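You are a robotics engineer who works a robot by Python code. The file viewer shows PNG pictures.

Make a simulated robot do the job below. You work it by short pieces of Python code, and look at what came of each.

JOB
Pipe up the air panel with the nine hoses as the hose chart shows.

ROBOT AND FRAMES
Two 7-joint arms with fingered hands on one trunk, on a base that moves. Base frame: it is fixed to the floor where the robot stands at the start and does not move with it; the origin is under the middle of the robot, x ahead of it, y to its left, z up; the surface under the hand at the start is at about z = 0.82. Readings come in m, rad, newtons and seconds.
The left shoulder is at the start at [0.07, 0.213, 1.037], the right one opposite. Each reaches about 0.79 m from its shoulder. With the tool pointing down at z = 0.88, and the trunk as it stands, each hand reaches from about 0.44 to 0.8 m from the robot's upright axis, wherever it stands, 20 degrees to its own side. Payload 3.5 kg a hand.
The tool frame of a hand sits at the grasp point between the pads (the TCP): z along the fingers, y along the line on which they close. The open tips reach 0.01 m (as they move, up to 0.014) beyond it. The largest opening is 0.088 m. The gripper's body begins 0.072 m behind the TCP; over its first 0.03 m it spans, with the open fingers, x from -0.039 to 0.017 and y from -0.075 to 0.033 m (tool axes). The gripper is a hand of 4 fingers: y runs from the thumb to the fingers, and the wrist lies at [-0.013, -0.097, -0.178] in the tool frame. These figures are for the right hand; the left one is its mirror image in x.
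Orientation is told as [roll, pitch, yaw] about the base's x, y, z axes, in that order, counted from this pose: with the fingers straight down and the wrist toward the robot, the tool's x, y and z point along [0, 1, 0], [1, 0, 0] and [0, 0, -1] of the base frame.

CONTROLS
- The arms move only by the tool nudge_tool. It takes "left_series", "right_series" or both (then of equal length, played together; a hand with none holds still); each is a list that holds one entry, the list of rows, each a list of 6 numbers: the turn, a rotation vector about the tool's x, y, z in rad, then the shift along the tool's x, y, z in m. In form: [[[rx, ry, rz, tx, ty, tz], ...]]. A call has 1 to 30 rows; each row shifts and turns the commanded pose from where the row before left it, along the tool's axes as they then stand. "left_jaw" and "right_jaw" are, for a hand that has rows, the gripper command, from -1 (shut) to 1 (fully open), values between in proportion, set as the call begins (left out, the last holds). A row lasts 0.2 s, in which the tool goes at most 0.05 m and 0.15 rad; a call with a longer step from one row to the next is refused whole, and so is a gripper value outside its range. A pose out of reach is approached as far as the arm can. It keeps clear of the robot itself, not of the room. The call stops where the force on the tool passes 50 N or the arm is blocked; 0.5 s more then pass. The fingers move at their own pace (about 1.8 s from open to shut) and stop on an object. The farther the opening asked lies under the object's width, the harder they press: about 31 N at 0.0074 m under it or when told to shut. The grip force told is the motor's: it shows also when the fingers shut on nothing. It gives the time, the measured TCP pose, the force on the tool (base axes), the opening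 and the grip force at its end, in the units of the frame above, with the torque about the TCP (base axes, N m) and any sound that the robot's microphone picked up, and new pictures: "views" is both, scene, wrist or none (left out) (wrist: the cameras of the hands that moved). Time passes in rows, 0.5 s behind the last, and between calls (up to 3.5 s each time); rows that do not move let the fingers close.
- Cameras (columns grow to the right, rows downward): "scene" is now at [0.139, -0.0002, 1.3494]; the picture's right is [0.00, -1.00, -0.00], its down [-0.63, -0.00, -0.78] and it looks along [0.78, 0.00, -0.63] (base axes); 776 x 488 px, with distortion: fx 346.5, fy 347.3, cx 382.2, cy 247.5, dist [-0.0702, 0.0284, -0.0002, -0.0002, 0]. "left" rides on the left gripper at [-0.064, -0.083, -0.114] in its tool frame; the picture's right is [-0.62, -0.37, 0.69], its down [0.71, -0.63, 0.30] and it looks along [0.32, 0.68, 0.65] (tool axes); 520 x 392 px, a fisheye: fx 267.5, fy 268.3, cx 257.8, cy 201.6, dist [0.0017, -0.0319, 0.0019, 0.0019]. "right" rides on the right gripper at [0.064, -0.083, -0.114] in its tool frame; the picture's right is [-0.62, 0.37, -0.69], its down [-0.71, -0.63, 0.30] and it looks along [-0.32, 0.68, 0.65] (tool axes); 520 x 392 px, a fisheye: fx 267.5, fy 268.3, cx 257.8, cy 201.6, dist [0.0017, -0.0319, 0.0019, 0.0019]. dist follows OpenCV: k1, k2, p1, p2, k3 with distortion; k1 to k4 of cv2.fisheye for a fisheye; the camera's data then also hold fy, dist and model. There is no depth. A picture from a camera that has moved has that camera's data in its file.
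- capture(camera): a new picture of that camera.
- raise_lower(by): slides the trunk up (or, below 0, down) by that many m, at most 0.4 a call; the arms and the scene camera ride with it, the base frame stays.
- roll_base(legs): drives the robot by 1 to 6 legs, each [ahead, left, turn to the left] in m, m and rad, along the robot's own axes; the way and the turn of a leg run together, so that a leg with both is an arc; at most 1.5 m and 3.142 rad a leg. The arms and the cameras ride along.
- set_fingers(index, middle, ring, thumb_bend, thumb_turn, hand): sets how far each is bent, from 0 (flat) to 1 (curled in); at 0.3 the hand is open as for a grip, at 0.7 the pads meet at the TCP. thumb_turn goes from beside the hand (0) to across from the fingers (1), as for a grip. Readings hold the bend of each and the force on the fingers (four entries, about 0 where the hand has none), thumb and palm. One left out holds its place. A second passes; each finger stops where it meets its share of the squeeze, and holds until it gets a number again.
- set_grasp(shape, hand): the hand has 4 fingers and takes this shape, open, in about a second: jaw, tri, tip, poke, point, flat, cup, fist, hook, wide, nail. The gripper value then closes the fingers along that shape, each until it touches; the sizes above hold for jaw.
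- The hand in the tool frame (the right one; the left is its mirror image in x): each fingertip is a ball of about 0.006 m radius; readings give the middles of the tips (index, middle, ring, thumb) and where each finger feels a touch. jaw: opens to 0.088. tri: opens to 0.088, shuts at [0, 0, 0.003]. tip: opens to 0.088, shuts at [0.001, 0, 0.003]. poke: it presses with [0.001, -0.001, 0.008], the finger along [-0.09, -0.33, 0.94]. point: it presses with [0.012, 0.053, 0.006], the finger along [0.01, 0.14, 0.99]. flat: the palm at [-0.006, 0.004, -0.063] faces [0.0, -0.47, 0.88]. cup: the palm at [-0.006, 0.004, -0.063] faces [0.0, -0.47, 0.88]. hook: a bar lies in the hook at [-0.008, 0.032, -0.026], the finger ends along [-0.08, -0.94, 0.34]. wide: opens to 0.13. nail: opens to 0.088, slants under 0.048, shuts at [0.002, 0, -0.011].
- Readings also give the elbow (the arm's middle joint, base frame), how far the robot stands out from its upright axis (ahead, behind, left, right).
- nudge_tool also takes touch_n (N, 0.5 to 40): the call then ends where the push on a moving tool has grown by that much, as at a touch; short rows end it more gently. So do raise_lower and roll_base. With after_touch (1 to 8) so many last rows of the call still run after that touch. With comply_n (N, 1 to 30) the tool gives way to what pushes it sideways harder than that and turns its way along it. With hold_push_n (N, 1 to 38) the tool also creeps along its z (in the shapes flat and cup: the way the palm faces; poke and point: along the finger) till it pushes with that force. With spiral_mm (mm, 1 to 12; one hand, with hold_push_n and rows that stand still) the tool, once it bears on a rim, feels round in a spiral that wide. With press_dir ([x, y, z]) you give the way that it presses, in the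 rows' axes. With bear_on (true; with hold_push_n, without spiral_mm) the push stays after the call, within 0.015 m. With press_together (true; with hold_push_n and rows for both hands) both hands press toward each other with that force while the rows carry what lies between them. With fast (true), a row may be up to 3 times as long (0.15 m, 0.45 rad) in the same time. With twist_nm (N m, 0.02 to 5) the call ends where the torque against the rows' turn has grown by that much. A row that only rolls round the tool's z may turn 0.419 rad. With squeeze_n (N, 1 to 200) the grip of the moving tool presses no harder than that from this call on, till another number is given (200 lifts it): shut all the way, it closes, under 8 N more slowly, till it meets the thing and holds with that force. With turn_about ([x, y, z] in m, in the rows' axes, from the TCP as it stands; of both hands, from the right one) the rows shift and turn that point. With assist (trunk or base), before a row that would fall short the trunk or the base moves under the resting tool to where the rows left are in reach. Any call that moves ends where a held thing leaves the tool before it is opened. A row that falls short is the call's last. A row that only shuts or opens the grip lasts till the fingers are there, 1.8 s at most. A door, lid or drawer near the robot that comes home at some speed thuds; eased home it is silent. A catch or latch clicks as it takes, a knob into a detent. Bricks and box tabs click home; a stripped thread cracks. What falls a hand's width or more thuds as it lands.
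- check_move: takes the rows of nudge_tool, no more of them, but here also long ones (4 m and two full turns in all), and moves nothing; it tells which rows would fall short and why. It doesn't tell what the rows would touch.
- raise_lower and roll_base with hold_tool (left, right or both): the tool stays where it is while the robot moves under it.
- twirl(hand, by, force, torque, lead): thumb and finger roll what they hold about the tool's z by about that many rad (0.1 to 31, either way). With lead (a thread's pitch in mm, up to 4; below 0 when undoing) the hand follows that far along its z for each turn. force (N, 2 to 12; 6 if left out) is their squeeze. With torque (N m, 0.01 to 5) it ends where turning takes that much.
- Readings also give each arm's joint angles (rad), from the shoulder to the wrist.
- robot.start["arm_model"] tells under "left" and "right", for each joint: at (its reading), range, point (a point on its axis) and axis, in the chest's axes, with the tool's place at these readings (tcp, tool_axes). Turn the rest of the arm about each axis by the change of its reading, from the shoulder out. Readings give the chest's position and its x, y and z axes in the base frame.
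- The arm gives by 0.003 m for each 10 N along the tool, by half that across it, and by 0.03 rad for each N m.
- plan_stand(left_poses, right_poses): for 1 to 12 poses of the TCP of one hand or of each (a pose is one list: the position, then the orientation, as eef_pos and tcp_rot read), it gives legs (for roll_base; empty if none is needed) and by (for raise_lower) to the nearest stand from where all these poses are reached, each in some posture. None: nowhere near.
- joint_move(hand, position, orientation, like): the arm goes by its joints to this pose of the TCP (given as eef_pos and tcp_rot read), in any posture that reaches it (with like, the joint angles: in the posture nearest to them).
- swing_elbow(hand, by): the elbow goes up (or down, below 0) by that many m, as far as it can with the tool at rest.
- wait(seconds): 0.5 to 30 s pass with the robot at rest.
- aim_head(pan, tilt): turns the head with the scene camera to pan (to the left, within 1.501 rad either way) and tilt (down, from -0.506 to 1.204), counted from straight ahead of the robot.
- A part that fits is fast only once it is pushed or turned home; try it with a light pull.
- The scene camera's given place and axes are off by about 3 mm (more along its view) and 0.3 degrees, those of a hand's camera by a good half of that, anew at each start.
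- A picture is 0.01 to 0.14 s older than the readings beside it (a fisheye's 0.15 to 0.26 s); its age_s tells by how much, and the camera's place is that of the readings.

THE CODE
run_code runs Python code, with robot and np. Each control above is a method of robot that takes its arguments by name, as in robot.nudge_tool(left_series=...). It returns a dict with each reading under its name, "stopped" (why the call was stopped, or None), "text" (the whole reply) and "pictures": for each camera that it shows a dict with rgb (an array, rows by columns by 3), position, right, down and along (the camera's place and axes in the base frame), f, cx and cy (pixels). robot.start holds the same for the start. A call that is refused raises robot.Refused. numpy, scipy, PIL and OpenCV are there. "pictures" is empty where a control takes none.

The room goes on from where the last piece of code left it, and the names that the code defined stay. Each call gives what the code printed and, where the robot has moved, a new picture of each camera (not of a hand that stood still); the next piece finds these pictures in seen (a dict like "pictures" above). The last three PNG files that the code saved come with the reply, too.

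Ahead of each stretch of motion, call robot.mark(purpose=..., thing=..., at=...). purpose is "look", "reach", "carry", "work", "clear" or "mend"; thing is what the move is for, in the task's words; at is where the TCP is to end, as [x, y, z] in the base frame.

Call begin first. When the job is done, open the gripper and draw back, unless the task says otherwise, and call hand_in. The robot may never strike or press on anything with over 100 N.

Request:
begin()

```text
The code runs in /workdir/runs/start0.
time: 0.0
left_eef_pos: [0.5154, 0.2216, 1.2196]
left_tcp_rot: [0.0, 0.0, -0.001]
left_contact_force: [-0.2, 1.1, 0.9]
left_wrist_torque: [-0.02, 0.02, -0.03]
left_width: 0.0875
left_grip_force: 0.1
left_shape: jaw
left_bend: [0.3, 0.3, 0.3, 0.3, 0.97]
left_finger forces: [0.0, 0.0, 0.1, 0.1, 0.0, 0.0]
left_fingertips: [[-0.005, 0.0495, 0.002], [0.0089, 0.0495, 0.0037], [0.0226, 0.0509, 0.0002], [0.0001, -0.0495, 0.0012]]
left_joint angles: [2.862, 0.232, 0.604, 1.089, 1.166, -0.906, -0.84]
left_elbow: [0.1689, 0.2665, 1.3127]
right_eef_pos: [0.4734, -0.303, 1.2481]
right_tcp_rot: [0.0, 0.0, -0.001]
right_contact_force: [-0.3, 0.6, -0.3]
right_wrist_torque: [0.02, 0.01, 0.0]
right_width: 0.0874
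right_grip_force: 0.1
right_shape: jaw
right_bend: [0.3, 0.3, 0.3, 0.3, 0.97]
right_finger forces: [0.0, 0.0, 0.0, 0.0, 0.0, 0.0]
right_fingertips: [[0.0055, 0.0489, 0.0025], [-0.0095, 0.0503, 0.0027], [-0.0235, 0.0505, 0.0002], [0.0003, -0.0501, 0.0011]]
right_joint angles: [2.941, 0.028, -0.677, 1.037, -1.203, -1.061, 0.649]
right_elbow: [0.1501, -0.2411, 1.322]
trunk travel left (down, up): [-0.6, 0.24]
robot x, y, heading: [-0.0006, 0.0021, -0.001]
stands out: [0.58, 0.265, 0.338, 0.411]
chest position: [0.0017, -0.0006, 1.0371]
chest axes: [[1.0, 0.0, -0.0025], [0.0, 1.0, 0.0002], [0.0025, -0.0002, 1.0]]
head pan, tilt: [0.002, 0.681]
at 0 s; pictures: scene, right, left
```

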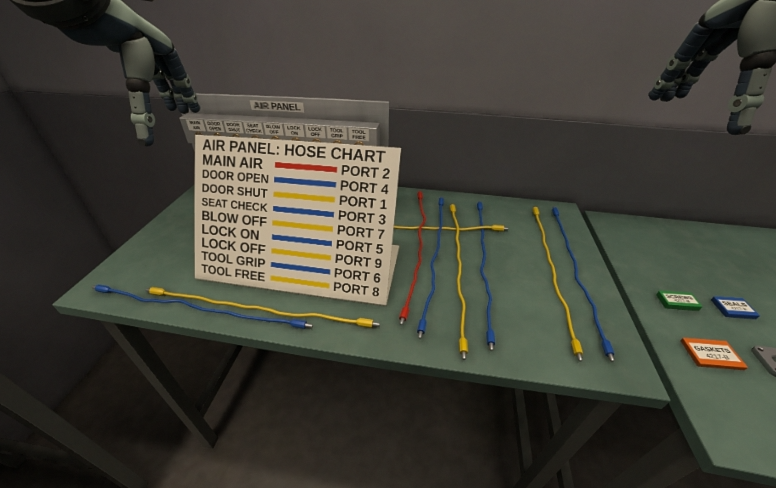

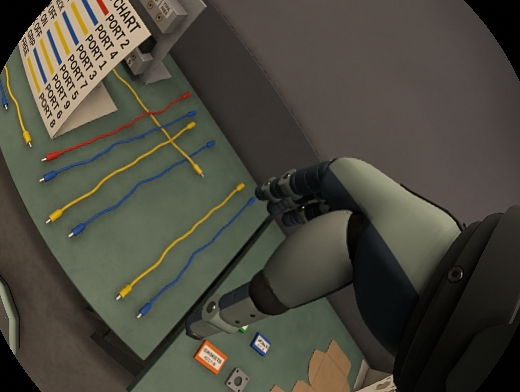

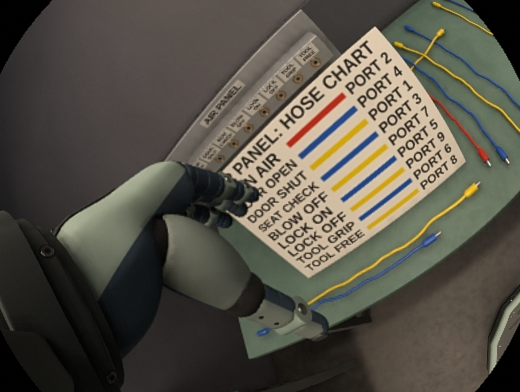

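```python
import cv2, os, json
from PIL import Image
print(robot.start.keys())
for k,v in robot.start['pictures'].items():
    print(k,{a:(b if a!='rgb' else b.shape) for a,b in v.items()})
print(robot.start['arm_model'])
def save(img,name,scale=1,box=None):
    if box is not None:
        x0,y0,x1,y1=box; img=img[y0:y1,x0:x1]
    im=Image.fromarray(img)
    if scale!=1: im=im.resize((int(im.width*scale),int(im.height*scale)),Image.LANCZOS)
    im.save(name)
P0=robot.start['pictures']
save(P0['scene']['rgb'],'a.png',3,(40,70,440,370))
save(P0['left']['rgb'],'b.png',3,(150,0,520,300))
save(P0['right']['rgb'],'c.png',4,(0,0,280,330))
```

```text
dict_keys(['stopped', 'text', 'time', 'left_eef_pos', 'left_tcp_rot', 'left_contact_force', 'left_wrist_torque', 'left_width', 'left_grip_force', 'left_shape', 'left_bend', 'left_finger forces', 'left_fingertips', 'left_joint angles', 'left_elbow', 'right_eef_pos', 'right_tcp_rot', 'right_contact_force', 'right_wrist_torque', 'right_width', 'right_grip_force', 'right_shape', 'right_bend', 'right_finger forces', 'right_fingertips', 'right_joint angles', 'right_elbow', 'trunk travel left (down, up)', 'robot x, y, heading', 'stands out', 'chest position', 'chest axes', 'head pan, tilt', 'pictures', 'arm_model'])
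scene {'position': array([ 1.3900e-01, -2.0000e-04,  1.3494e+00]), 'right': array([ 9.e-04, -1.e+00, -2.e-04]), 'down': array([-6.309e-01, -4.000e-04, -7.759e-01]), 'along': array([ 0.7759,  0.0008, -0.6309]), 'f': 346.5, 'cx': 382.2, 'cy': 247.5, 'fy': 347.3, 'dist': array([-0.0702,  0.0284, -0.0002, -0.0002,  0.    ]), 'model': 'radial', 'age_s': 0.03, 'rgb': (488, 776, 3)}
right {'position': array([ 0.391 , -0.2375,  1.3624]), 'right': array([ 0.3702, -0.621 ,  0.6909]), 'down': array([-0.6321, -0.7134, -0.3026]), 'along': array([ 0.6808, -0.3247, -0.6566]), 'f': 267.5, 'cx': 257.8, 'cy': 201.6, 'fy': 268.3, 'dist': array([ 0.0017, -0.0319,  0.0019,  0.0019]), 'model': 'fisheye', 'age_s': 0.18, 'rgb': (392, 520, 3)}
left {'position': array([0.4326, 0.1589, 1.3333]), 'right': array([-0.3687, -0.62  , -0.6926]), 'down': array([-0.6301,  0.7144, -0.3043]), 'along': array([ 0.6834,  0.3241, -0.6541]), 'f': 267.5, 'cx': 257.8, 'cy': 201.6, 'fy': 268.3, 'dist': array([ 0.0017, -0.0319,  0.0019,  0.0019]), 'model': 'fisheye', 'age_s': 0.217, 'rgb': (392, 520, 3)}
{'left': {'at': [2.86251, 0.23126, 0.60423, 1.08909, 1.16658, -0.90513, -0.83915], 'range': [[-1.15192, 2.96706], [-0.40143, 2.56563], [-2.56563, 2.56563], [0.03491, 2.51327], [-1.46608, 1.46608], [-2.00713, 2.00713], [-3.00197, 3.00197]], 'point': [[0.0674, 0.1456, 0.0003], [0.0674, 0.2131, 0.0003], [0.091, 0.2334, 0.0832], [0.1698, 0.2648, 0.2737], [0.3553, 0.1931, 0.3757], [0.4125, 0.2354, 0.3631], [0.4458, 0.2354, 0.3193]], 'axis': [[0.0, -1.0, 0.0002], [-0.962, 0.0001, 0.2731], [-0.2658, -0.2294, -0.9363], [0.495, 0.8009, -0.3368], [-0.1477, 0.4596, 0.8758], [0.5925, -0.6679, 0.4504], [-0.6052, -0.0001, 0.7961]], 'slides': [False, False, False, False, False, False, False], 'tcp': [0.5102, 0.2228, 0.1857], 'tool_axes':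 [[-0.0003, 1.0, -0.0001], [1.0, 0.0003, 0.0043], [0.0043, -0.0001, -1.0]]}, 'right': {'at': [2.94105, 0.02775, -0.67806, 1.03707, -1.20323, -1.06064, 0.64874], 'range': [[-1.15192, 2.96706], [-0.40143, 2.56563], [-2.56563, 2.56563], [0.03491, 2.51327], [-1.46608, 1.46608], [-2.00713, 2.00713], [-3.00197, 3.00197]], 'point': [[0.0674, -0.1452, 0.0004], [0.0674, -0.2127, 0.0004], [0.0849, -0.2151, 0.0871], [0.1475, -0.239, 0.2847], [0.3084, -0.3532, 0.3896], [0.3698, -0.315, 0.3918], [0.403, -0.315, 0.348]], 'axis': [[0.0, -1.0, 0.0002], [0.9805, 0.0, -0.1967], [0.1967, -0.0276, 0.9801], [0.6192, 0.7785, -0.1023], [0.2174, -0.2952, -0.9303], [0.4815, -0.7967, 0.3654], [0.6044, -0.0001, -0.7967]], 'slides': [False, False, False, False, False, False, False], 'tcp': [0.4672, -0.3024, 0.2143], 'tool_axes': [[-0.0002, 1.0, -0.0002], [1.0, 0.0002, 0.0032], [0.0032, -0.0002, -1.0]]}}
at 0 s; pictures: a.png, b.png, c.png
```

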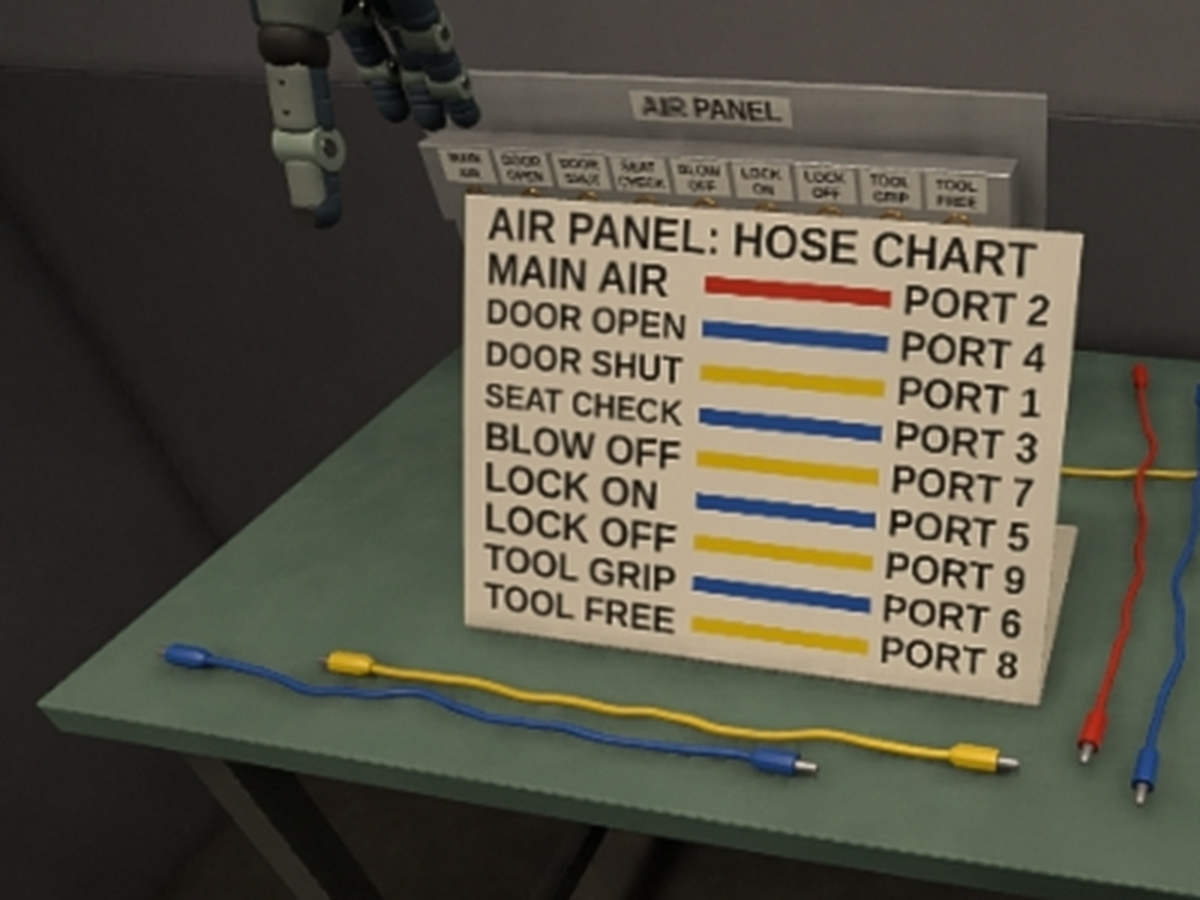

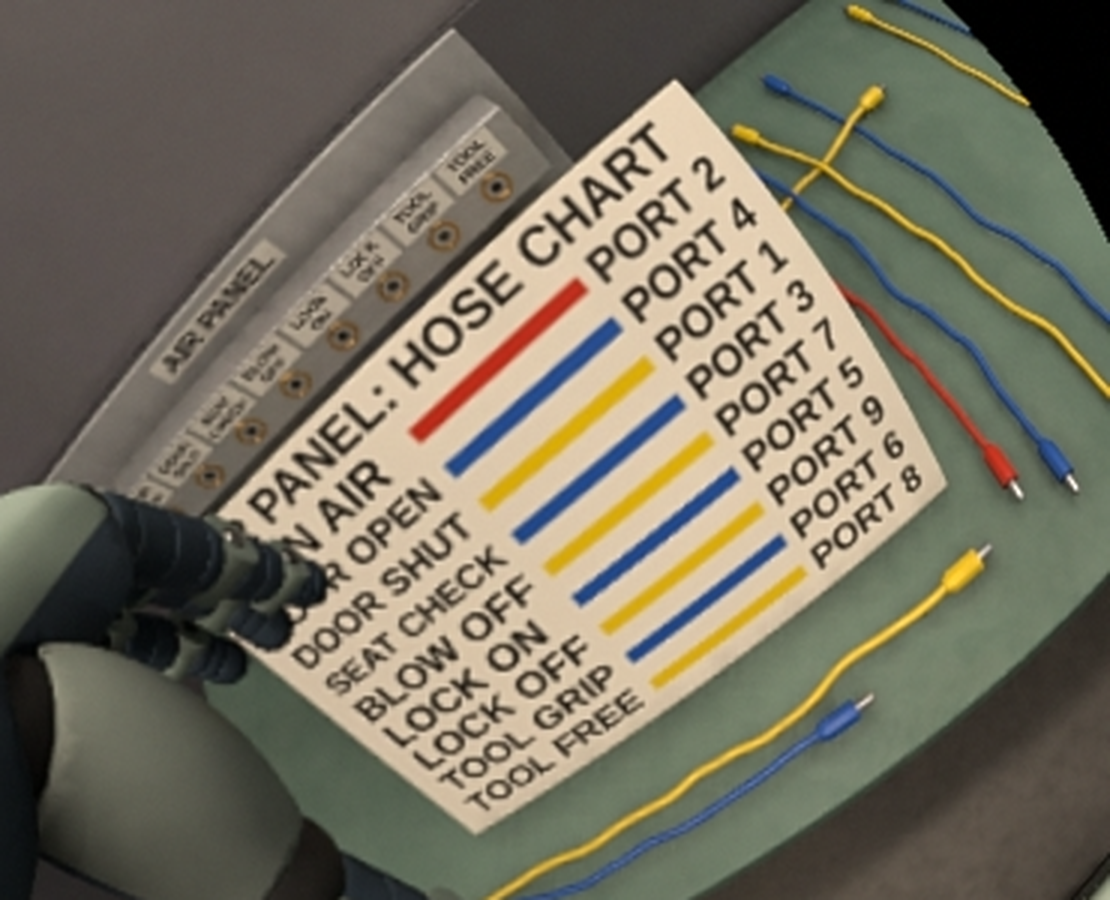

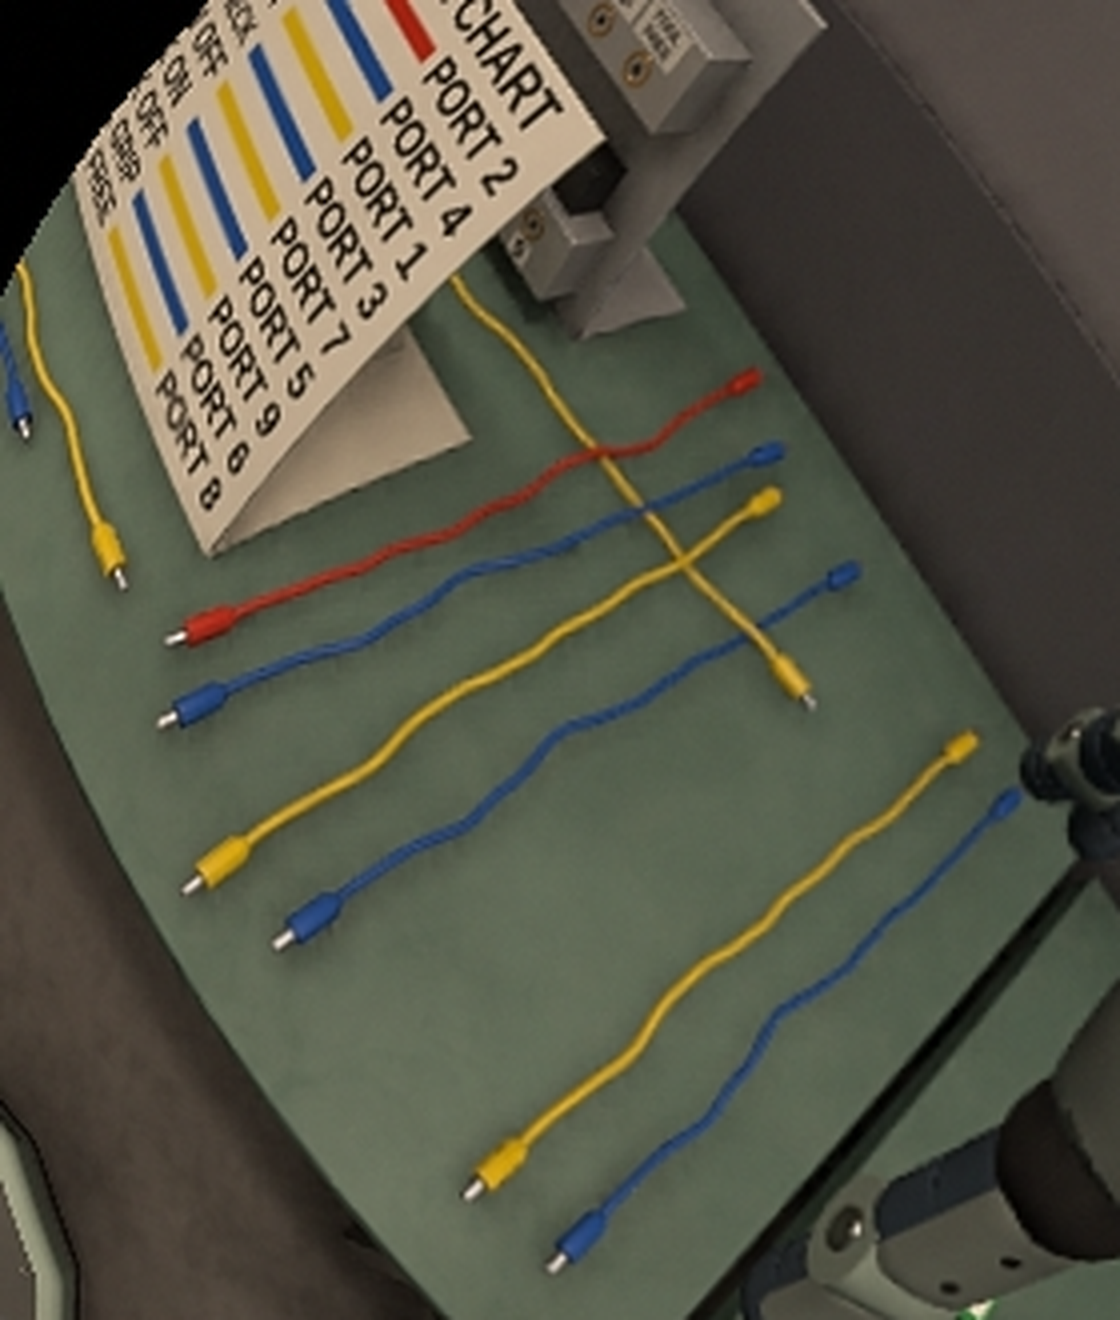

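```python
from scipy.spatial.transform import Rotation as Rot
from scipy.optimize import least_squares
np.set_printoptions(precision=4,suppress=True,linewidth=150)
def KD(p):
    return np.array([[p['f'],0,p['cx']],[0,p['fy'],p['cy']],[0,0,1.]]),np.array(p['dist'],float)
def camR(p):
    M=np.array([p['right'],p['down'],p['along']],float).T
    u,s,vt=np.linalg.svd(M); return u@vt
def ray(p,uv):
    K,D=KD(p); pt=np.array(uv,float).reshape(-1,1,2)
    if p['model']=='fisheye': n=cv2.fisheye.undistortPoints(pt,K,D)
    else: n=cv2.undistortPointsIter(pt,K,D,None,None,(3,100,1e-9))
    n=n.reshape(-1,2); d=np.c_[n,np.ones(len(n))]@camR(p).T
    d/=np.linalg.norm(d,axis=1)[:,None]
    return d[0] if np.ndim(uv)==1 else d
def proj(p,X):
    K,D=KD(p); X=np.array(X,float); Y=(X.reshape(-1,3)-p['position'])@camR(p)
    if p['model']=='fisheye':
        r=np.hypot(Y[:,0],Y[:,1]); th=np.arctan2(r,Y[:,2]); td=th*(1+D[0]*th**2+D[1]*th**4+D[2]*th**6+D[3]*th**8)
        uv=np.c_[K[0,0]*td*Y[:,0]/np.maximum(r,1e-12)+K[0,2],K[1,1]*td*Y[:,1]/np.maximum(r,1e-12)+K[1,2]]
    else: uv=cv2.projectPoints(Y.reshape(-1,1,3),np.zeros(3),np.zeros(3),K,D)[0].reshape(-1,2)
    return uv[0] if X.ndim==1 else uv
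def onz(p,uv,z):
    d=ray(p,uv); o=np.array(p['position']); t=(z-o[2])/d[...,2]
    return o+d*np.expand_dims(t,-1)
def tri(*obs):
    A=np.zeros((3,3));b=np.zeros(3)
    for p,uv in obs:
        d=ray(p,uv);M=np.eye(3)-np.outer(d,d);A+=M;b+=M@p['position']
    X=np.linalg.solve(A,b)
    return X,[np.round(proj(p,X)-uv,1) for p,uv in obs]
S,L,R=P0['scene'],P0['left'],P0['right']
a=lambda x,y:(40+(x+.5)/3-.5,70+(y+.5)/3-.5)
b=lambda x,y:(150+(x+.5)/3-.5,(y+.5)/3-.5)
c=lambda x,y:((x+.5)/4-.5,(y+.5)/4-.5)
print('chart TR',tri((S,a(1083,235)),(L,b(675,80)),(R,c(606,137))))
print('chart BR',tri((S,a(1038,704)),(L,b(945,484)),(R,c(212,553))))
print('chart BL',tri((S,a(466,625)),(L,b(477,834))))
print('chart foot',tri((S,a(1077,526)),(R,c(471,438))))
print('panel TR',tri((S,a(1047,95)),(L,b(452,30)),(R,c(826,25))))
print('toolfree',tri((L,b(496,187)),(R,c(637,68))))
print('toolgrip',tri((L,b(443,236)),(R,c(601,19))))
print('red tip',tri((S,a(1085,760)),(L,b(1021,498)),(R,c(168,640))))
print('blue tip',tri((S,a(1139,801)),(L,b(1076,490)),(R,c(160,723))))
print('yel tip',tri((S,a(1018,764)),(L,b(989,547)),(R,c(124,587))))
for n,uv in dict(FL=(53,305),FR=(670,403),BR=(577,203),BL=(192,187),t2=(584,211)).items(): print(n,onz(S,uv,0.82))
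print('panel foot',onz(R,c(580,337),0.82),onz(R,c(686,311),0.82))
```

```text
chart TR (array([ 0.7501, -0.0379,  1.0866]), [array([2.1, 1.4]), array([-1.3,  0. ]), array([-0.5, -1.6])])
chart BR (array([ 0.6058, -0.0113,  0.824 ]), [array([ 2.3, -0.3]), array([-1. ,  0.9]), array([-0.8, -0.3])])
chart BL (array([0.6702, 0.3988, 0.8342]), [array([ 3.4, -0.7]), array([-1.4,  2.8])])
chart foot (array([ 0.796 , -0.0417,  0.8196]), [array([0.9, 1.1]), array([ 0.3, -1.3])])
panel TR (array([ 0.9153, -0.018 ,  1.1211]), [array([2. , 2.3]), array([-1.4, -0.1]), array([-0. , -1.7])])
toolfree (array([0.8864, 0.0444, 1.03  ]), [array([0.2, 0.2]), array([ 0.2, -0.1])])
toolgrip (array([0.8954, 0.0936, 1.03  ]), [array([0.3, 0.2]), array([ 0.3, -0.2])])
red tip (array([ 0.5545, -0.0387,  0.8293]), [array([ 1.6, -0.3]), array([-0.6,  0.7]), array([-0.5, -0.3])])
blue tip (array([ 0.5247, -0.0707,  0.828 ]), [array([ 1.8, -0.5]), array([-0.4,  1.2]), array([-0.3, -0.4])])
yel tip (array([0.5521, 0.0029, 0.8287]), [array([ 1.8, -0.4]), array([-0.5,  1.3]), array([-0.2, -0.4])])
FL [0.5999 0.6863 0.82  ]
FR [ 0.3956 -0.4618  0.82  ]
BR [ 0.9978 -0.5736  0.82  ]
BL [1.0924 0.6027 0.82  ]
t2 [ 0.955  -0.5751  0.82  ]
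panel foot [ 0.9202 -0.0193  0.82  ] [ 1.0232 -0.0398  0.82  ]
at 0 s; pictures: none, as the robot has not moved
```

```python
robot.mark(purpose="look",thing="free place for the hose chart",at=[0.4734,-0.303,1.2481])
r=robot.aim_head(pan=-0.85,tilt=0.72)
S1=r['pictures']['scene']
print({a:b for a,b in S1.items() if a!='rgb'})
save(S1['rgb'],'a.png',2)
```

```text
{'position': array([ 0.1088, -0.0635,  1.346 ]), 'right': array([-0.7514, -0.6598,  0.0017]), 'down': array([-0.4376,  0.4964, -0.7497]), 'along': array([ 0.4939, -0.5641, -0.6618]), 'f': 346.5, 'cx': 382.2, 'cy': 247.5, 'fy': 347.3, 'dist': array([-0.0702,  0.0284, -0.0002, -0.0002,  0.    ]), 'model': 'radial', 'age_s': 0.04}
at 2 s; pictures: scene, a.png
```

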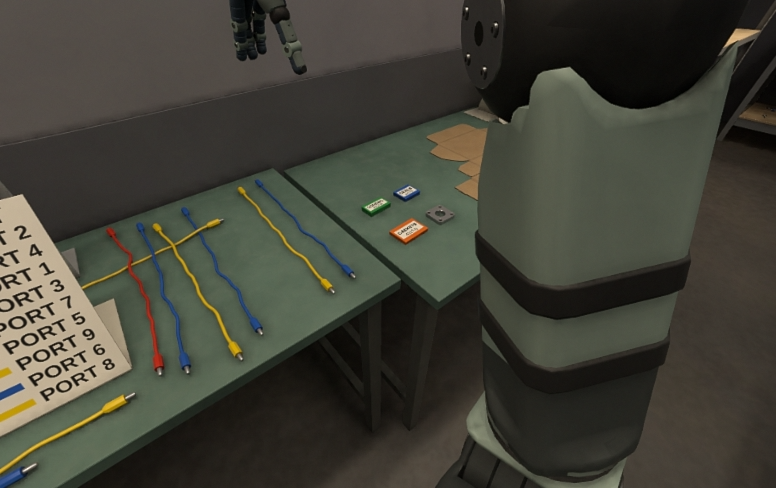

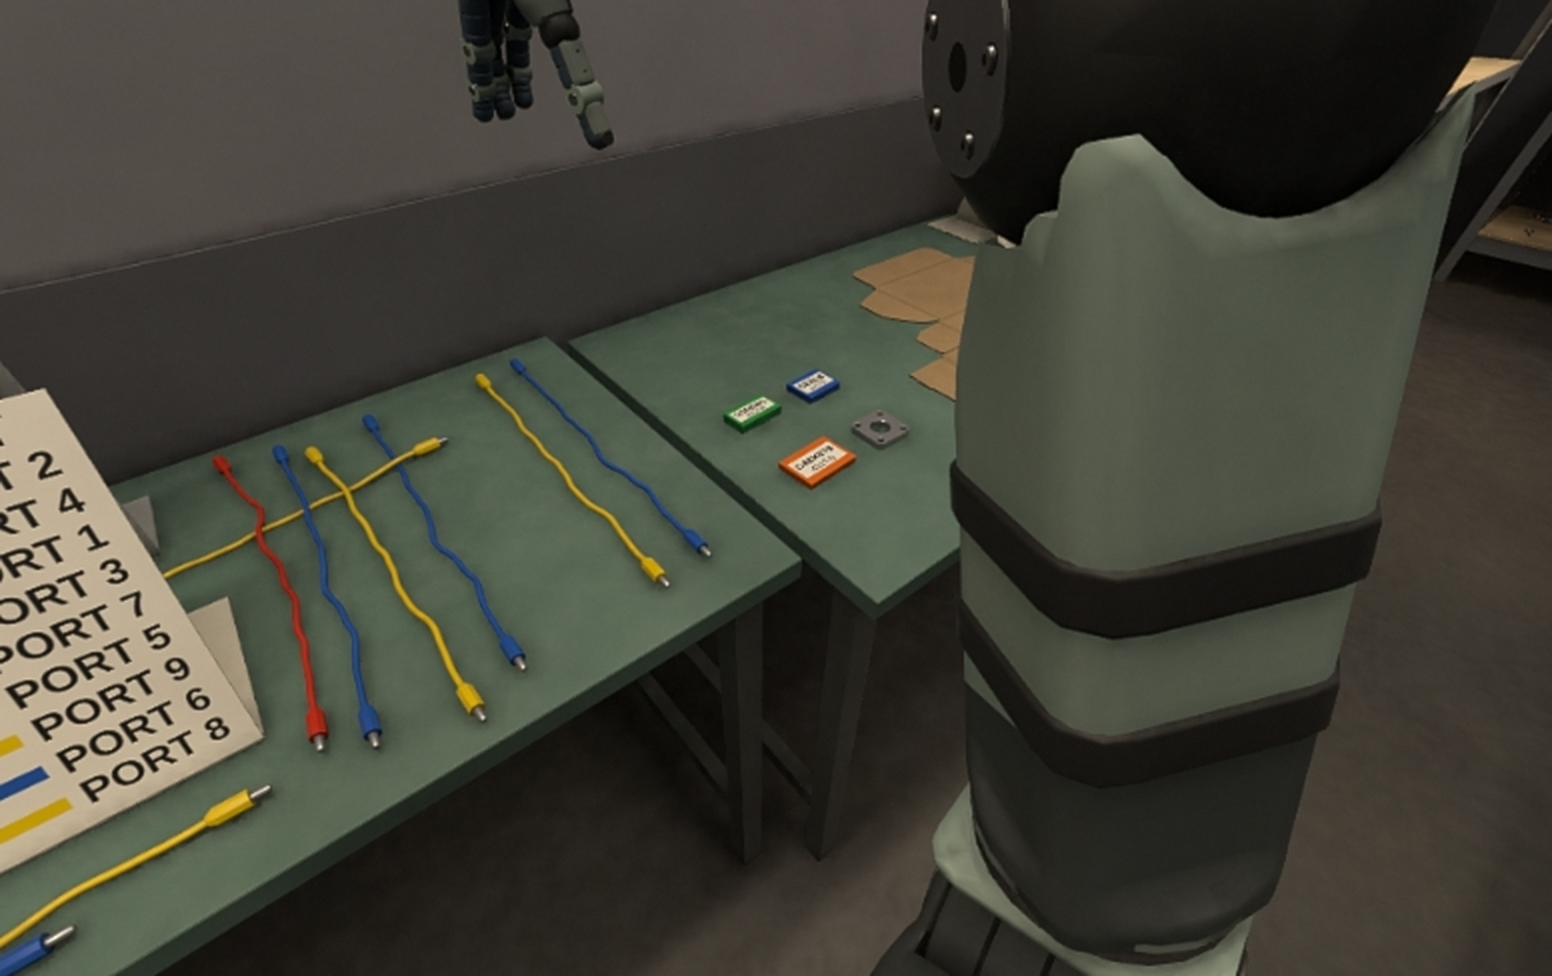

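```python
print(onz(S1,(400.5,281),0.82),onz(S1,(273.5,168.5),0.82))
FLp=onz(S,(53,305),0.82);FRp=onz(S,(670,403),0.82)
d=FLp-FRp; YAW=-np.arctan2(d[0],d[1]); print(np.degrees(YAW))
def BM():
    return Rot.from_euler('z',YAW).as_matrix()
def W(u,v=None,z=None):
    p=np.array(u if v is None else [u,v,z],float); return p@BM().T
def B(X): return np.array(X,float)@BM()
def topview(p,u0,u1,v0,v1,z,res=0.001,grid=0.1):
    us=np.arange(u1,u0,-res);vs=np.arange(v1,v0,-res)
    U,V=np.meshgrid(us,vs,indexing='ij')
    X=W(np.c_[U.ravel(),V.ravel(),np.full(U.size,z)])
    uv=proj(p,X); front=((X-p['position'])@np.array(p['along']))>0.02
    uv[~front]=-10
    uv=uv.reshape(*U.shape,2).astype(np.float32)
    im=cv2.remap(p['rgb'],uv[...,0],uv[...,1],cv2.INTER_CUBIC)
    if grid:
        ov=im.copy()
        for u in np.arange(np.ceil(u0/grid)*grid,u1,grid):
            y=int(round((u1-u)/res));cv2.line(ov,(0,y),(im.shape[1],y),(255,255,255),1)
        for v in np.arange(np.ceil(v0/grid)*grid,v1,grid):
            x=int(round((v1-v)/res));cv2.line(ov,(x,0),(x,im.shape[0]),(255,255,255),1)
        im=cv2.addWeighted(im,0.75,ov,0.25,0)
        for u in np.arange(np.ceil(u0/grid)*grid,u1,grid):
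            y=int(round((u1-u)/res));cv2.putText(im,'%.2f'%u,(2,y-2),0,0.4,(255,255,255),1)
        for v in np.arange(np.ceil(v0/grid)*grid,v1,grid):
            x=int(round((v1-v)/res));cv2.putText(im,'%.2f'%v,(x+2,12),0,0.4,(255,255,255),1)
    return im
save(topview(S,0.35,1.2,-0.6,0.9,0.825),'a.png')
save(topview(S1,0.35,1.2,-1.2,0.3,0.825),'b.png')
save(topview(R,0.35,1.2,-1.2,0.3,0.825),'c.png')
```

```text
[ 0.4039 -0.4584  0.82  ] [ 1.0022 -0.567   0.82  ]
-10.088758544960283
at 2 s; pictures: a.png, b.png, c.png
```

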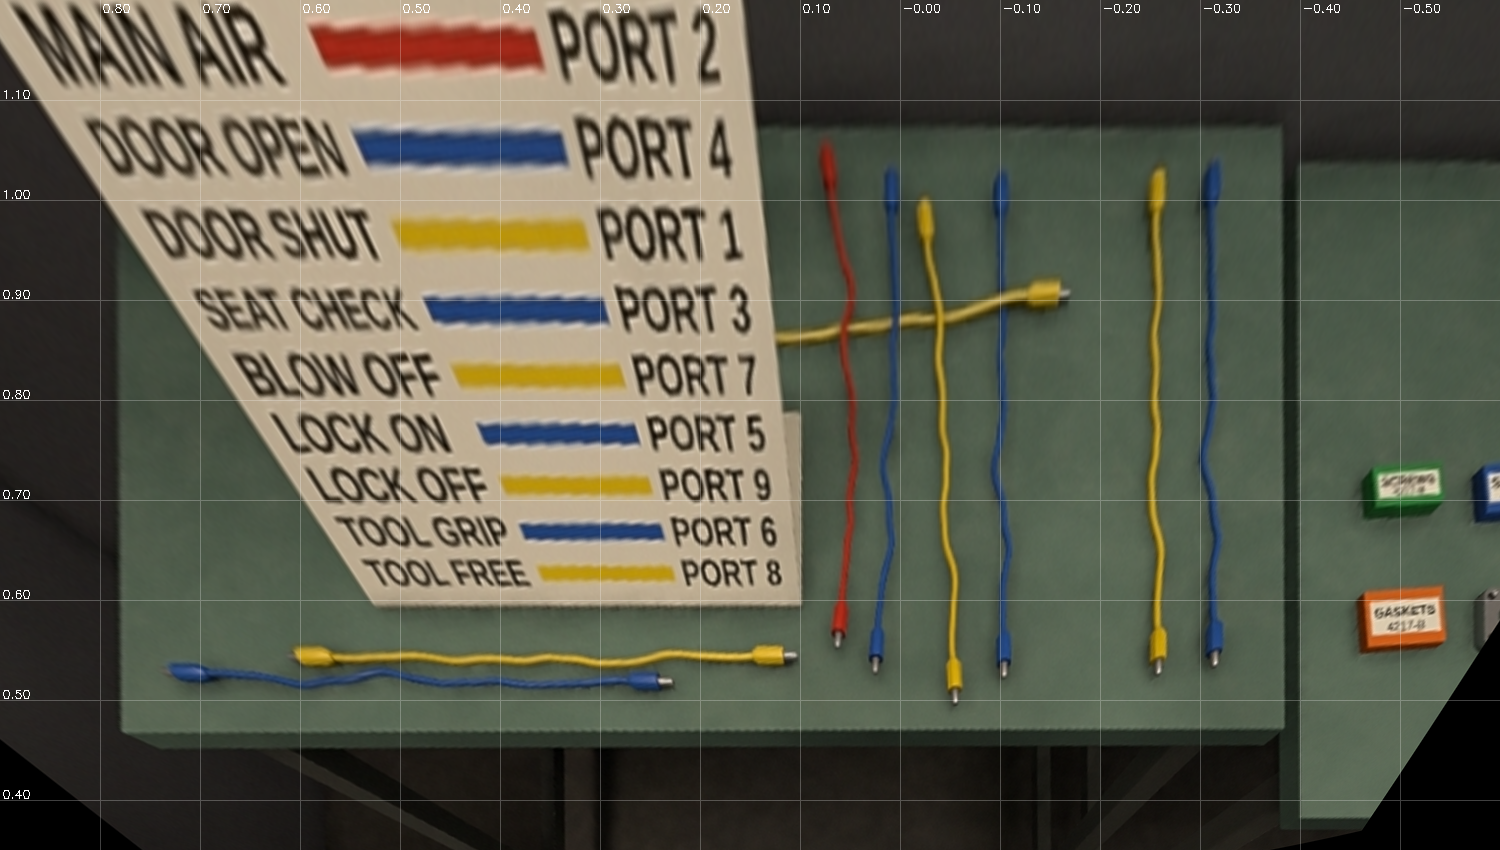

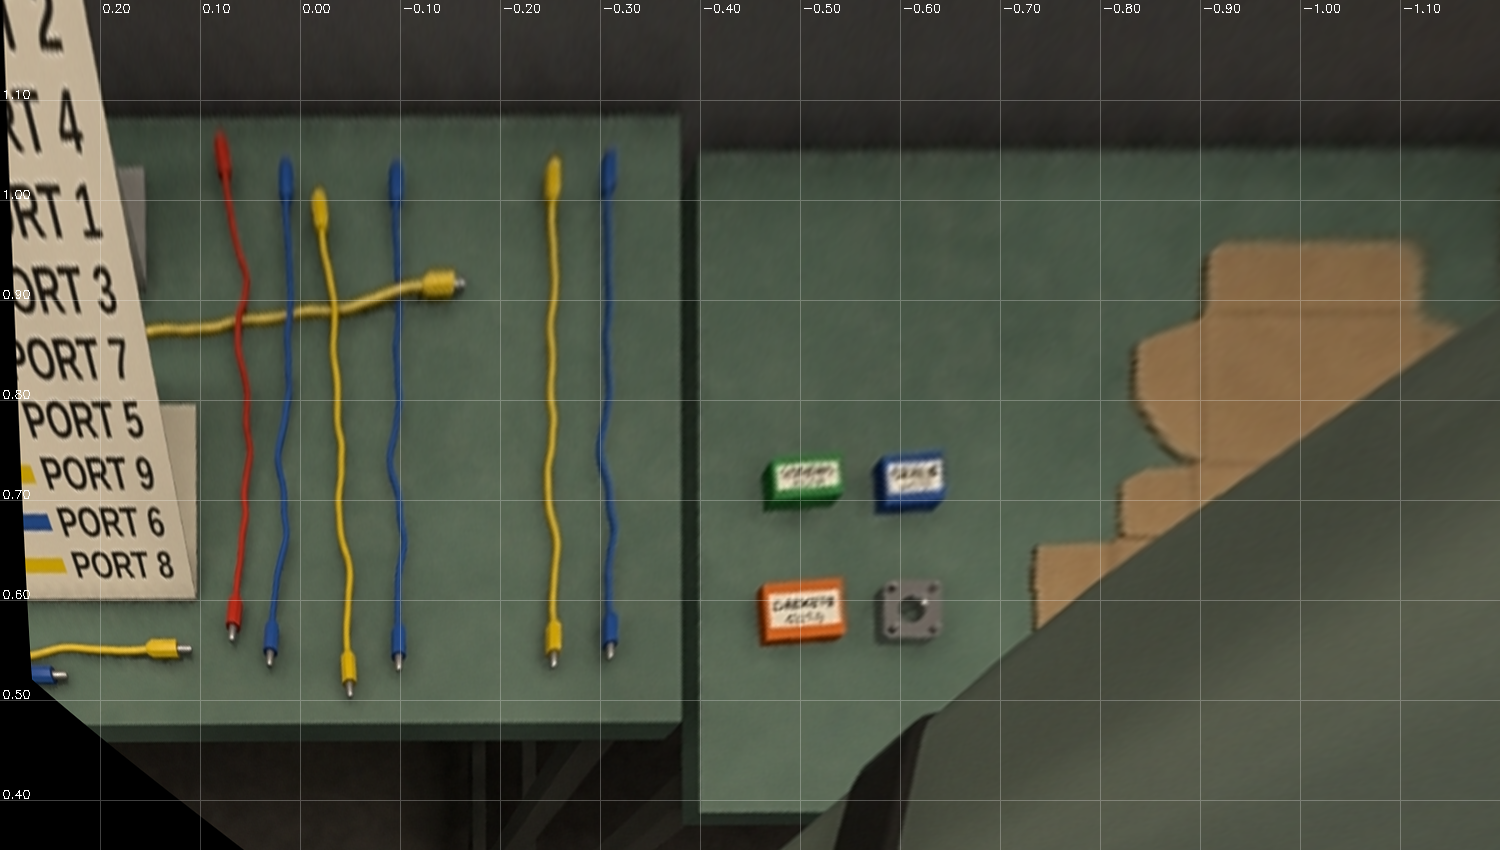

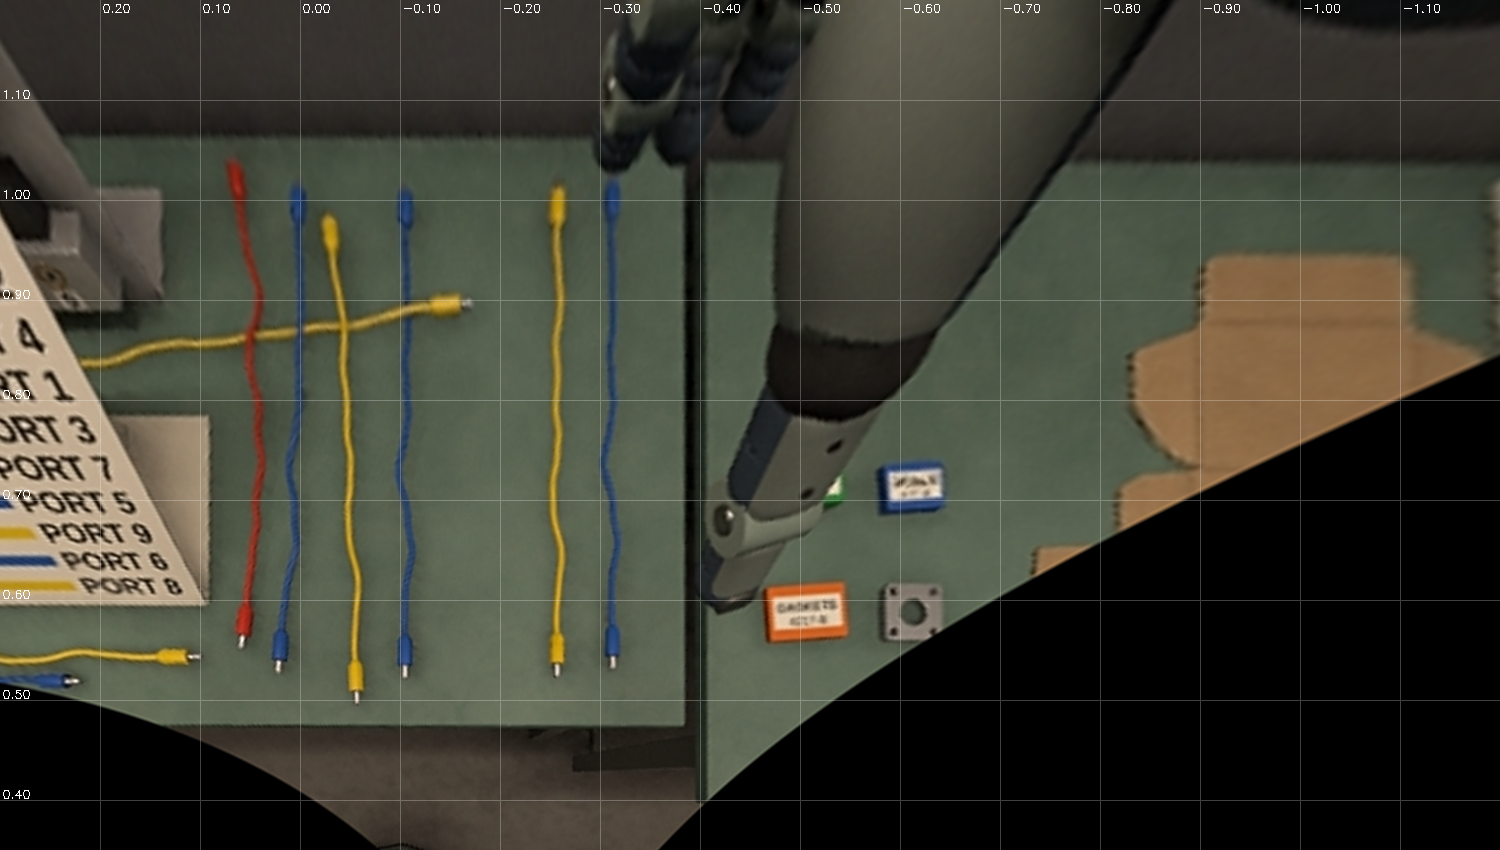

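```python
AM=robot.start['arm_model']
R0=np.array([[0,1,0],[1,0,0],[0,0,-1.]]).T
def rpy2R(rpy): return Rot.from_euler('xyz',rpy).as_matrix()@R0
def R2rpy(Rm): return Rot.from_matrix(Rm@R0.T).as_euler('xyz')
def rodr(a,t):
    K=np.array([[0,-a[2],a[1]],[a[2],0,-a[0]],[-a[1],a[0],0]]);return np.eye(3)+np.sin(t)*K+(1-np.cos(t))*K@K
ARM={}
for h in AM:
    m=AM[h];ax=np.array(m['axis']);ax/=np.linalg.norm(ax,axis=1)[:,None]
    T=np.array(m['tool_axes']).T;u_,s_,v_=np.linalg.svd(T)
    ARM[h]=dict(at=np.array(m['at']),ax=ax,pt=np.array(m['point']),tcp=np.array(m['tcp']),T=u_@v_,rng=np.array(m['range']))
def fk(h,q,full=False):
    m=ARM[h];Rr=np.eye(3);t=np.zeros(3);pts=[];axs=[]
    for i in range(7):
        pts.append(Rr@m['pt'][i]+t);axs.append(Rr@m['ax'][i])
        Ri=rodr(m['ax'][i],q[i]-m['at'][i]);t=Rr@(m['pt'][i]-Ri@m['pt'][i])+t;Rr=Rr@Ri
    p=Rr@m['tcp']+t;T=Rr@m['T']
    return (p,T,np.array(pts),np.array(axs)) if full else (p,T)
def ik(h,p,T,q0,iters=80,margin=0.03,pull=0.0):
    m=ARM[h];q=np.array(q0,float);lo=m['rng'][:,0]+margin;hi=m['rng'][:,1]-margin;mid=(lo+hi)/2
    for it in range(iters):
        pp,TT,pts,axs=fk(h,q,True)
        e=np.r_[p-pp,0.2*Rot.from_matrix(T@TT.T).as_rotvec()]
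        if np.linalg.norm(e)<2e-4 and (pull==0 or it>30): break
        J=np.r_[np.cross(axs,pp-pts).T,0.2*axs.T]
        n=np.linalg.norm(e); es=e*min(1,0.08/n) if n>0 else e
        free=np.ones(7,bool)
        for k in range(3):
            Jf=J*free; Ji=Jf.T@np.linalg.inv(Jf@Jf.T+2e-4*np.eye(6)); dq=Ji@es
            if pull and it<iters-15: dq+=(np.eye(7)-Ji@Jf)@(-pull*free*((q-mid)/(hi-lo)*2)**3)
            bad=((q>=hi)&(dq>0))|((q<=lo)&(dq<0))
            if not bad.any(): break
            free&=~bad
        q=np.clip(q+dq,lo,hi)
    pp,TT=fk(h,q);err=np.linalg.norm(np.r_[p-pp,0.2*Rot.from_matrix(T@TT.T).as_rotvec()])
    return q,err
for h in ARM:
    p,T,pts,axs=fk(h,np.zeros(7),True);print(h,p,'\n',T,'\n',pts,'\n',axs)
print(r['text'])
```

```text
left [ 0.0398  0.2004 -0.7891] 
 [[-0.0001  0.8002 -0.5997]
 [ 1.     -0.     -0.0001]
 [-0.0001 -0.5997 -0.8002]] 
 [[ 0.0674  0.1456  0.0003]
 [ 0.0674  0.2131  0.0003]
 [ 0.0676  0.2131 -0.0883]
 [ 0.0392  0.213  -0.2949]
 [ 0.0687  0.213  -0.5164]
 [ 0.0689  0.2131 -0.5887]
 [ 0.069   0.2131 -0.6437]] 
 [[ 0.     -1.      0.0002]
 [ 1.      0.      0.0025]
 [-0.0025  0.0002  1.    ]
 [-0.      1.     -0.0001]
 [ 1.      0.      0.0025]
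 [ 0.     -1.      0.0002]
 [-0.0025  0.0001  1.    ]]
right [ 0.0395 -0.2003 -0.789 ] 
 [[ 0.      0.8001 -0.5998]
 [ 1.     -0.0002 -0.0003]
 [-0.0003 -0.5998 -0.8001]] 
 [[ 0.0674 -0.1452  0.0004]
 [ 0.0674 -0.2127  0.0004]
 [ 0.0675 -0.2127 -0.0881]
 [ 0.0391 -0.2128 -0.2948]
 [ 0.0685 -0.2129 -0.5163]
 [ 0.0687 -0.2128 -0.5886]
 [ 0.0688 -0.2128 -0.6436]] 
 [[ 0.     -1.      0.0002]
 [-1.      0.     -0.0026]
 [ 0.0025 -0.0002 -1.    ]
 [ 0.0001  1.     -0.0003]
 [-1.      0.0001 -0.0025]
 [ 0.     -1.      0.0004]
 [ 0.0025 -0.0004 -1.    ]]
time: 1.6
left_eef_pos: [0.5153, 0.2213, 1.2196]
left_tcp_rot: [0.0, 0.001, -0.001]
left_contact_force: [0.4, 0.0, -0.7]
left_wrist_torque: [-0.01, 0.03, -0.03]
left_width: 0.0875
left_grip_force: 0.1
left_shape: jaw
left_bend: [0.3, 0.3, 0.3, 0.3, 0.97]
left_finger forces: [0.0, 0.0, 0.0, 0.0, 0.1, 0.1]
left_fingertips: [[-0.005, 0.0495, 0.002], [0.0089, 0.0495, 0.0037], [0.0226, 0.0509, 0.0002], [0.0001, -0.0495, 0.0012]]
left_joint angles: [2.862, 0.23, 0.604, 1.087, 1.168, -0.908, -0.84]
left_elbow: [0.1702, 0.2644, 1.309]
right_eef_pos: [0.4733, -0.3031, 1.2479]
right_tcp_rot: [0.0, 0.002, -0.001]
right_contact_force: [-0.6, -0.3, -0.2]
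right_wrist_torque: [0.0, 0.03, 0.02]
right_width: 0.0874
right_grip_force: 0.1
right_shape: jaw
right_bend: [0.3, 0.3, 0.3, 0.3, 0.97]
right_finger forces: [0.0, 0.1, 0.0, 0.0, 0.0, 0.0]
right_fingertips: [[0.0055, 0.0489, 0.0025], [-0.0095, 0.0503, 0.0027], [-0.0235, 0.0505, 0.0002], [0.0003, -0.0501, 0.0011]]
right_joint angles: [2.941, 0.028, -0.677, 1.037, -1.203, -1.061, 0.649]
right_elbow: [0.1501, -0.2411, 1.322]
trunk travel left (down, up): [-0.6, 0.24]
robot x, y, heading: [-0.0006, 0.0021, -0.001]
stands out: [0.58, 0.265, 0.338, 0.411]
chest position: [0.0016, -0.0007, 1.0371]
chest axes: [[1.0, 0.0, -0.0024], [0.0, 1.0, 0.0003], [0.0024, -0.0003, 1.0]]
head pan, tilt: [-0.85, 0.721]
at 2 s; pictures: none, as the robot has not moved
```

```python
def Rb(x=None,y=None,z=None):
    # tool rotation in base frame from two axes given in bench axes
    if x is None: x=np.cross(y,z)
    if y is None: y=np.cross(z,x)
    if z is None: z=np.cross(x,y)
    M=np.array([x,y,z],float).T; M/=np.linalg.norm(M,axis=0)
    return BM()@M
lean=np.radians(29.5)
s_up=np.array([np.sin(lean),0,np.cos(lean)]); n_back=np.array([np.cos(lean),0,-np.sin(lean)])
Rtop=Rb(y=n_back,z=-s_up)
def pose(pb,Rm): return list(map(float,np.r_[W(pb),R2rpy(Rm)]))
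for pb in [(0.737,0.305,1.069),(0.907,-0.6,1.069),(0.907,-0.6,1.11)]:
    try:
        q=robot.plan_stand(right_poses=[pose(pb,Rtop)]);print(pb,{k:v for k,v in q.items() if k!='pictures'})
    except Exception as e: print(e)
for z in (0.2,0.3,0.4): print(onz(R,(2,283),z),onz(R,(17,330),z),onz(R,(18,357),z),onz(L,(490,320),z),onz(L,(492,355),z),onz(L,(515,288),z))
```

```text
(0.737, 0.305, 1.069) {'stopped': None, 'text': 'legs: [[0.375, 0.15, 0.0]]\nby: 0.0', 'legs': [[0.375, 0.15, 0.0]], 'by': 0.0}
(0.907, -0.6, 1.069) {'stopped': None, 'text': 'legs: [[0.45, -0.075, 0.0]]\nby: 0.2', 'legs': [[0.45, -0.075, 0.0]], 'by': 0.2}
(0.907, -0.6, 1.11) {'stopped': None, 'text': 'legs: [[0.15, -0.825, 0.0], [0.0, 0.0, 1.047]]\nby: 0.1', 'legs': [[0.15, -0.825, 0.0], [0.0, 0.0, 1.047]], 'by': 0.1}
[ 0.2494 -0.051   0.2   ] [ 0.1476 -0.2081  0.2   ] [ 0.048  -0.2666  0.2   ] [0.2633 0.1387 0.2   ] [0.1302 0.2036 0.2   ] [ 0.2777 -0.015   0.2   ]
[ 0.2616 -0.067   0.3   ] [ 0.1685 -0.2106  0.3   ] [ 0.0775 -0.2641  0.3   ] [0.2782 0.1405 0.3   ] [0.1569 0.1996 0.3   ] [0.2914 0.0003 0.3   ]
[ 0.2738 -0.0831  0.4   ] [ 0.1895 -0.2131  0.4   ] [ 0.107  -0.2616  0.4   ] [0.2932 0.1423 0.4   ] [0.1836 0.1957 0.4   ] [0.3051 0.0157 0.4   ]
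at 2 s; pictures: scene
```

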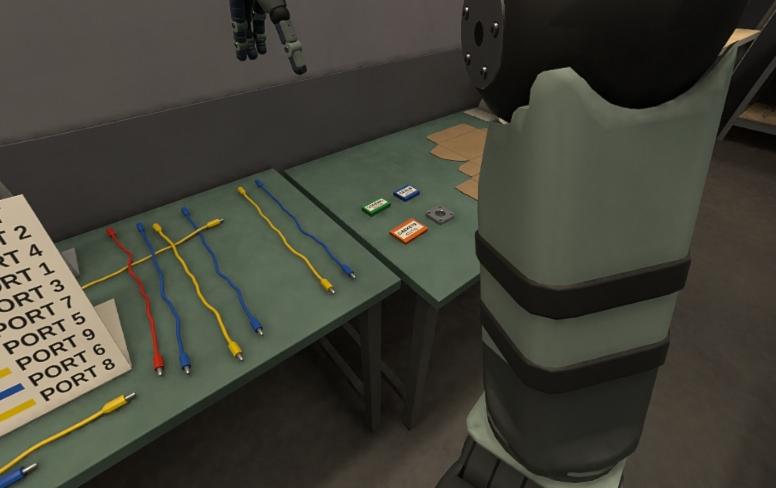

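```python
robot.mark(purpose="look",thing="room for the base at the bench",at=[0.4734,-0.303,1.2481])
r=robot.aim_head(pan=0.0,tilt=1.15)
S2=r['pictures']['scene']
print({a:b for a,b in S2.items() if a!='rgb'})
g=(255*(S2['rgb']/255.)**0.6).astype(np.uint8)
save(g,'a.png',2)
```

```text
{'position': array([ 0.113 , -0.0004,  1.3149]), 'right': array([-0.0023, -1.    , -0.0002]), 'down': array([-0.9128,  0.0022, -0.4084]), 'along': array([ 0.4084, -0.0008, -0.9128]), 'f': 346.5, 'cx': 382.2, 'cy': 247.5, 'fy': 347.3, 'dist': array([-0.0702,  0.0284, -0.0002, -0.0002,  0.    ]), 'model': 'radial', 'age_s': 0.016}
at 3 s; pictures: scene, a.png
```

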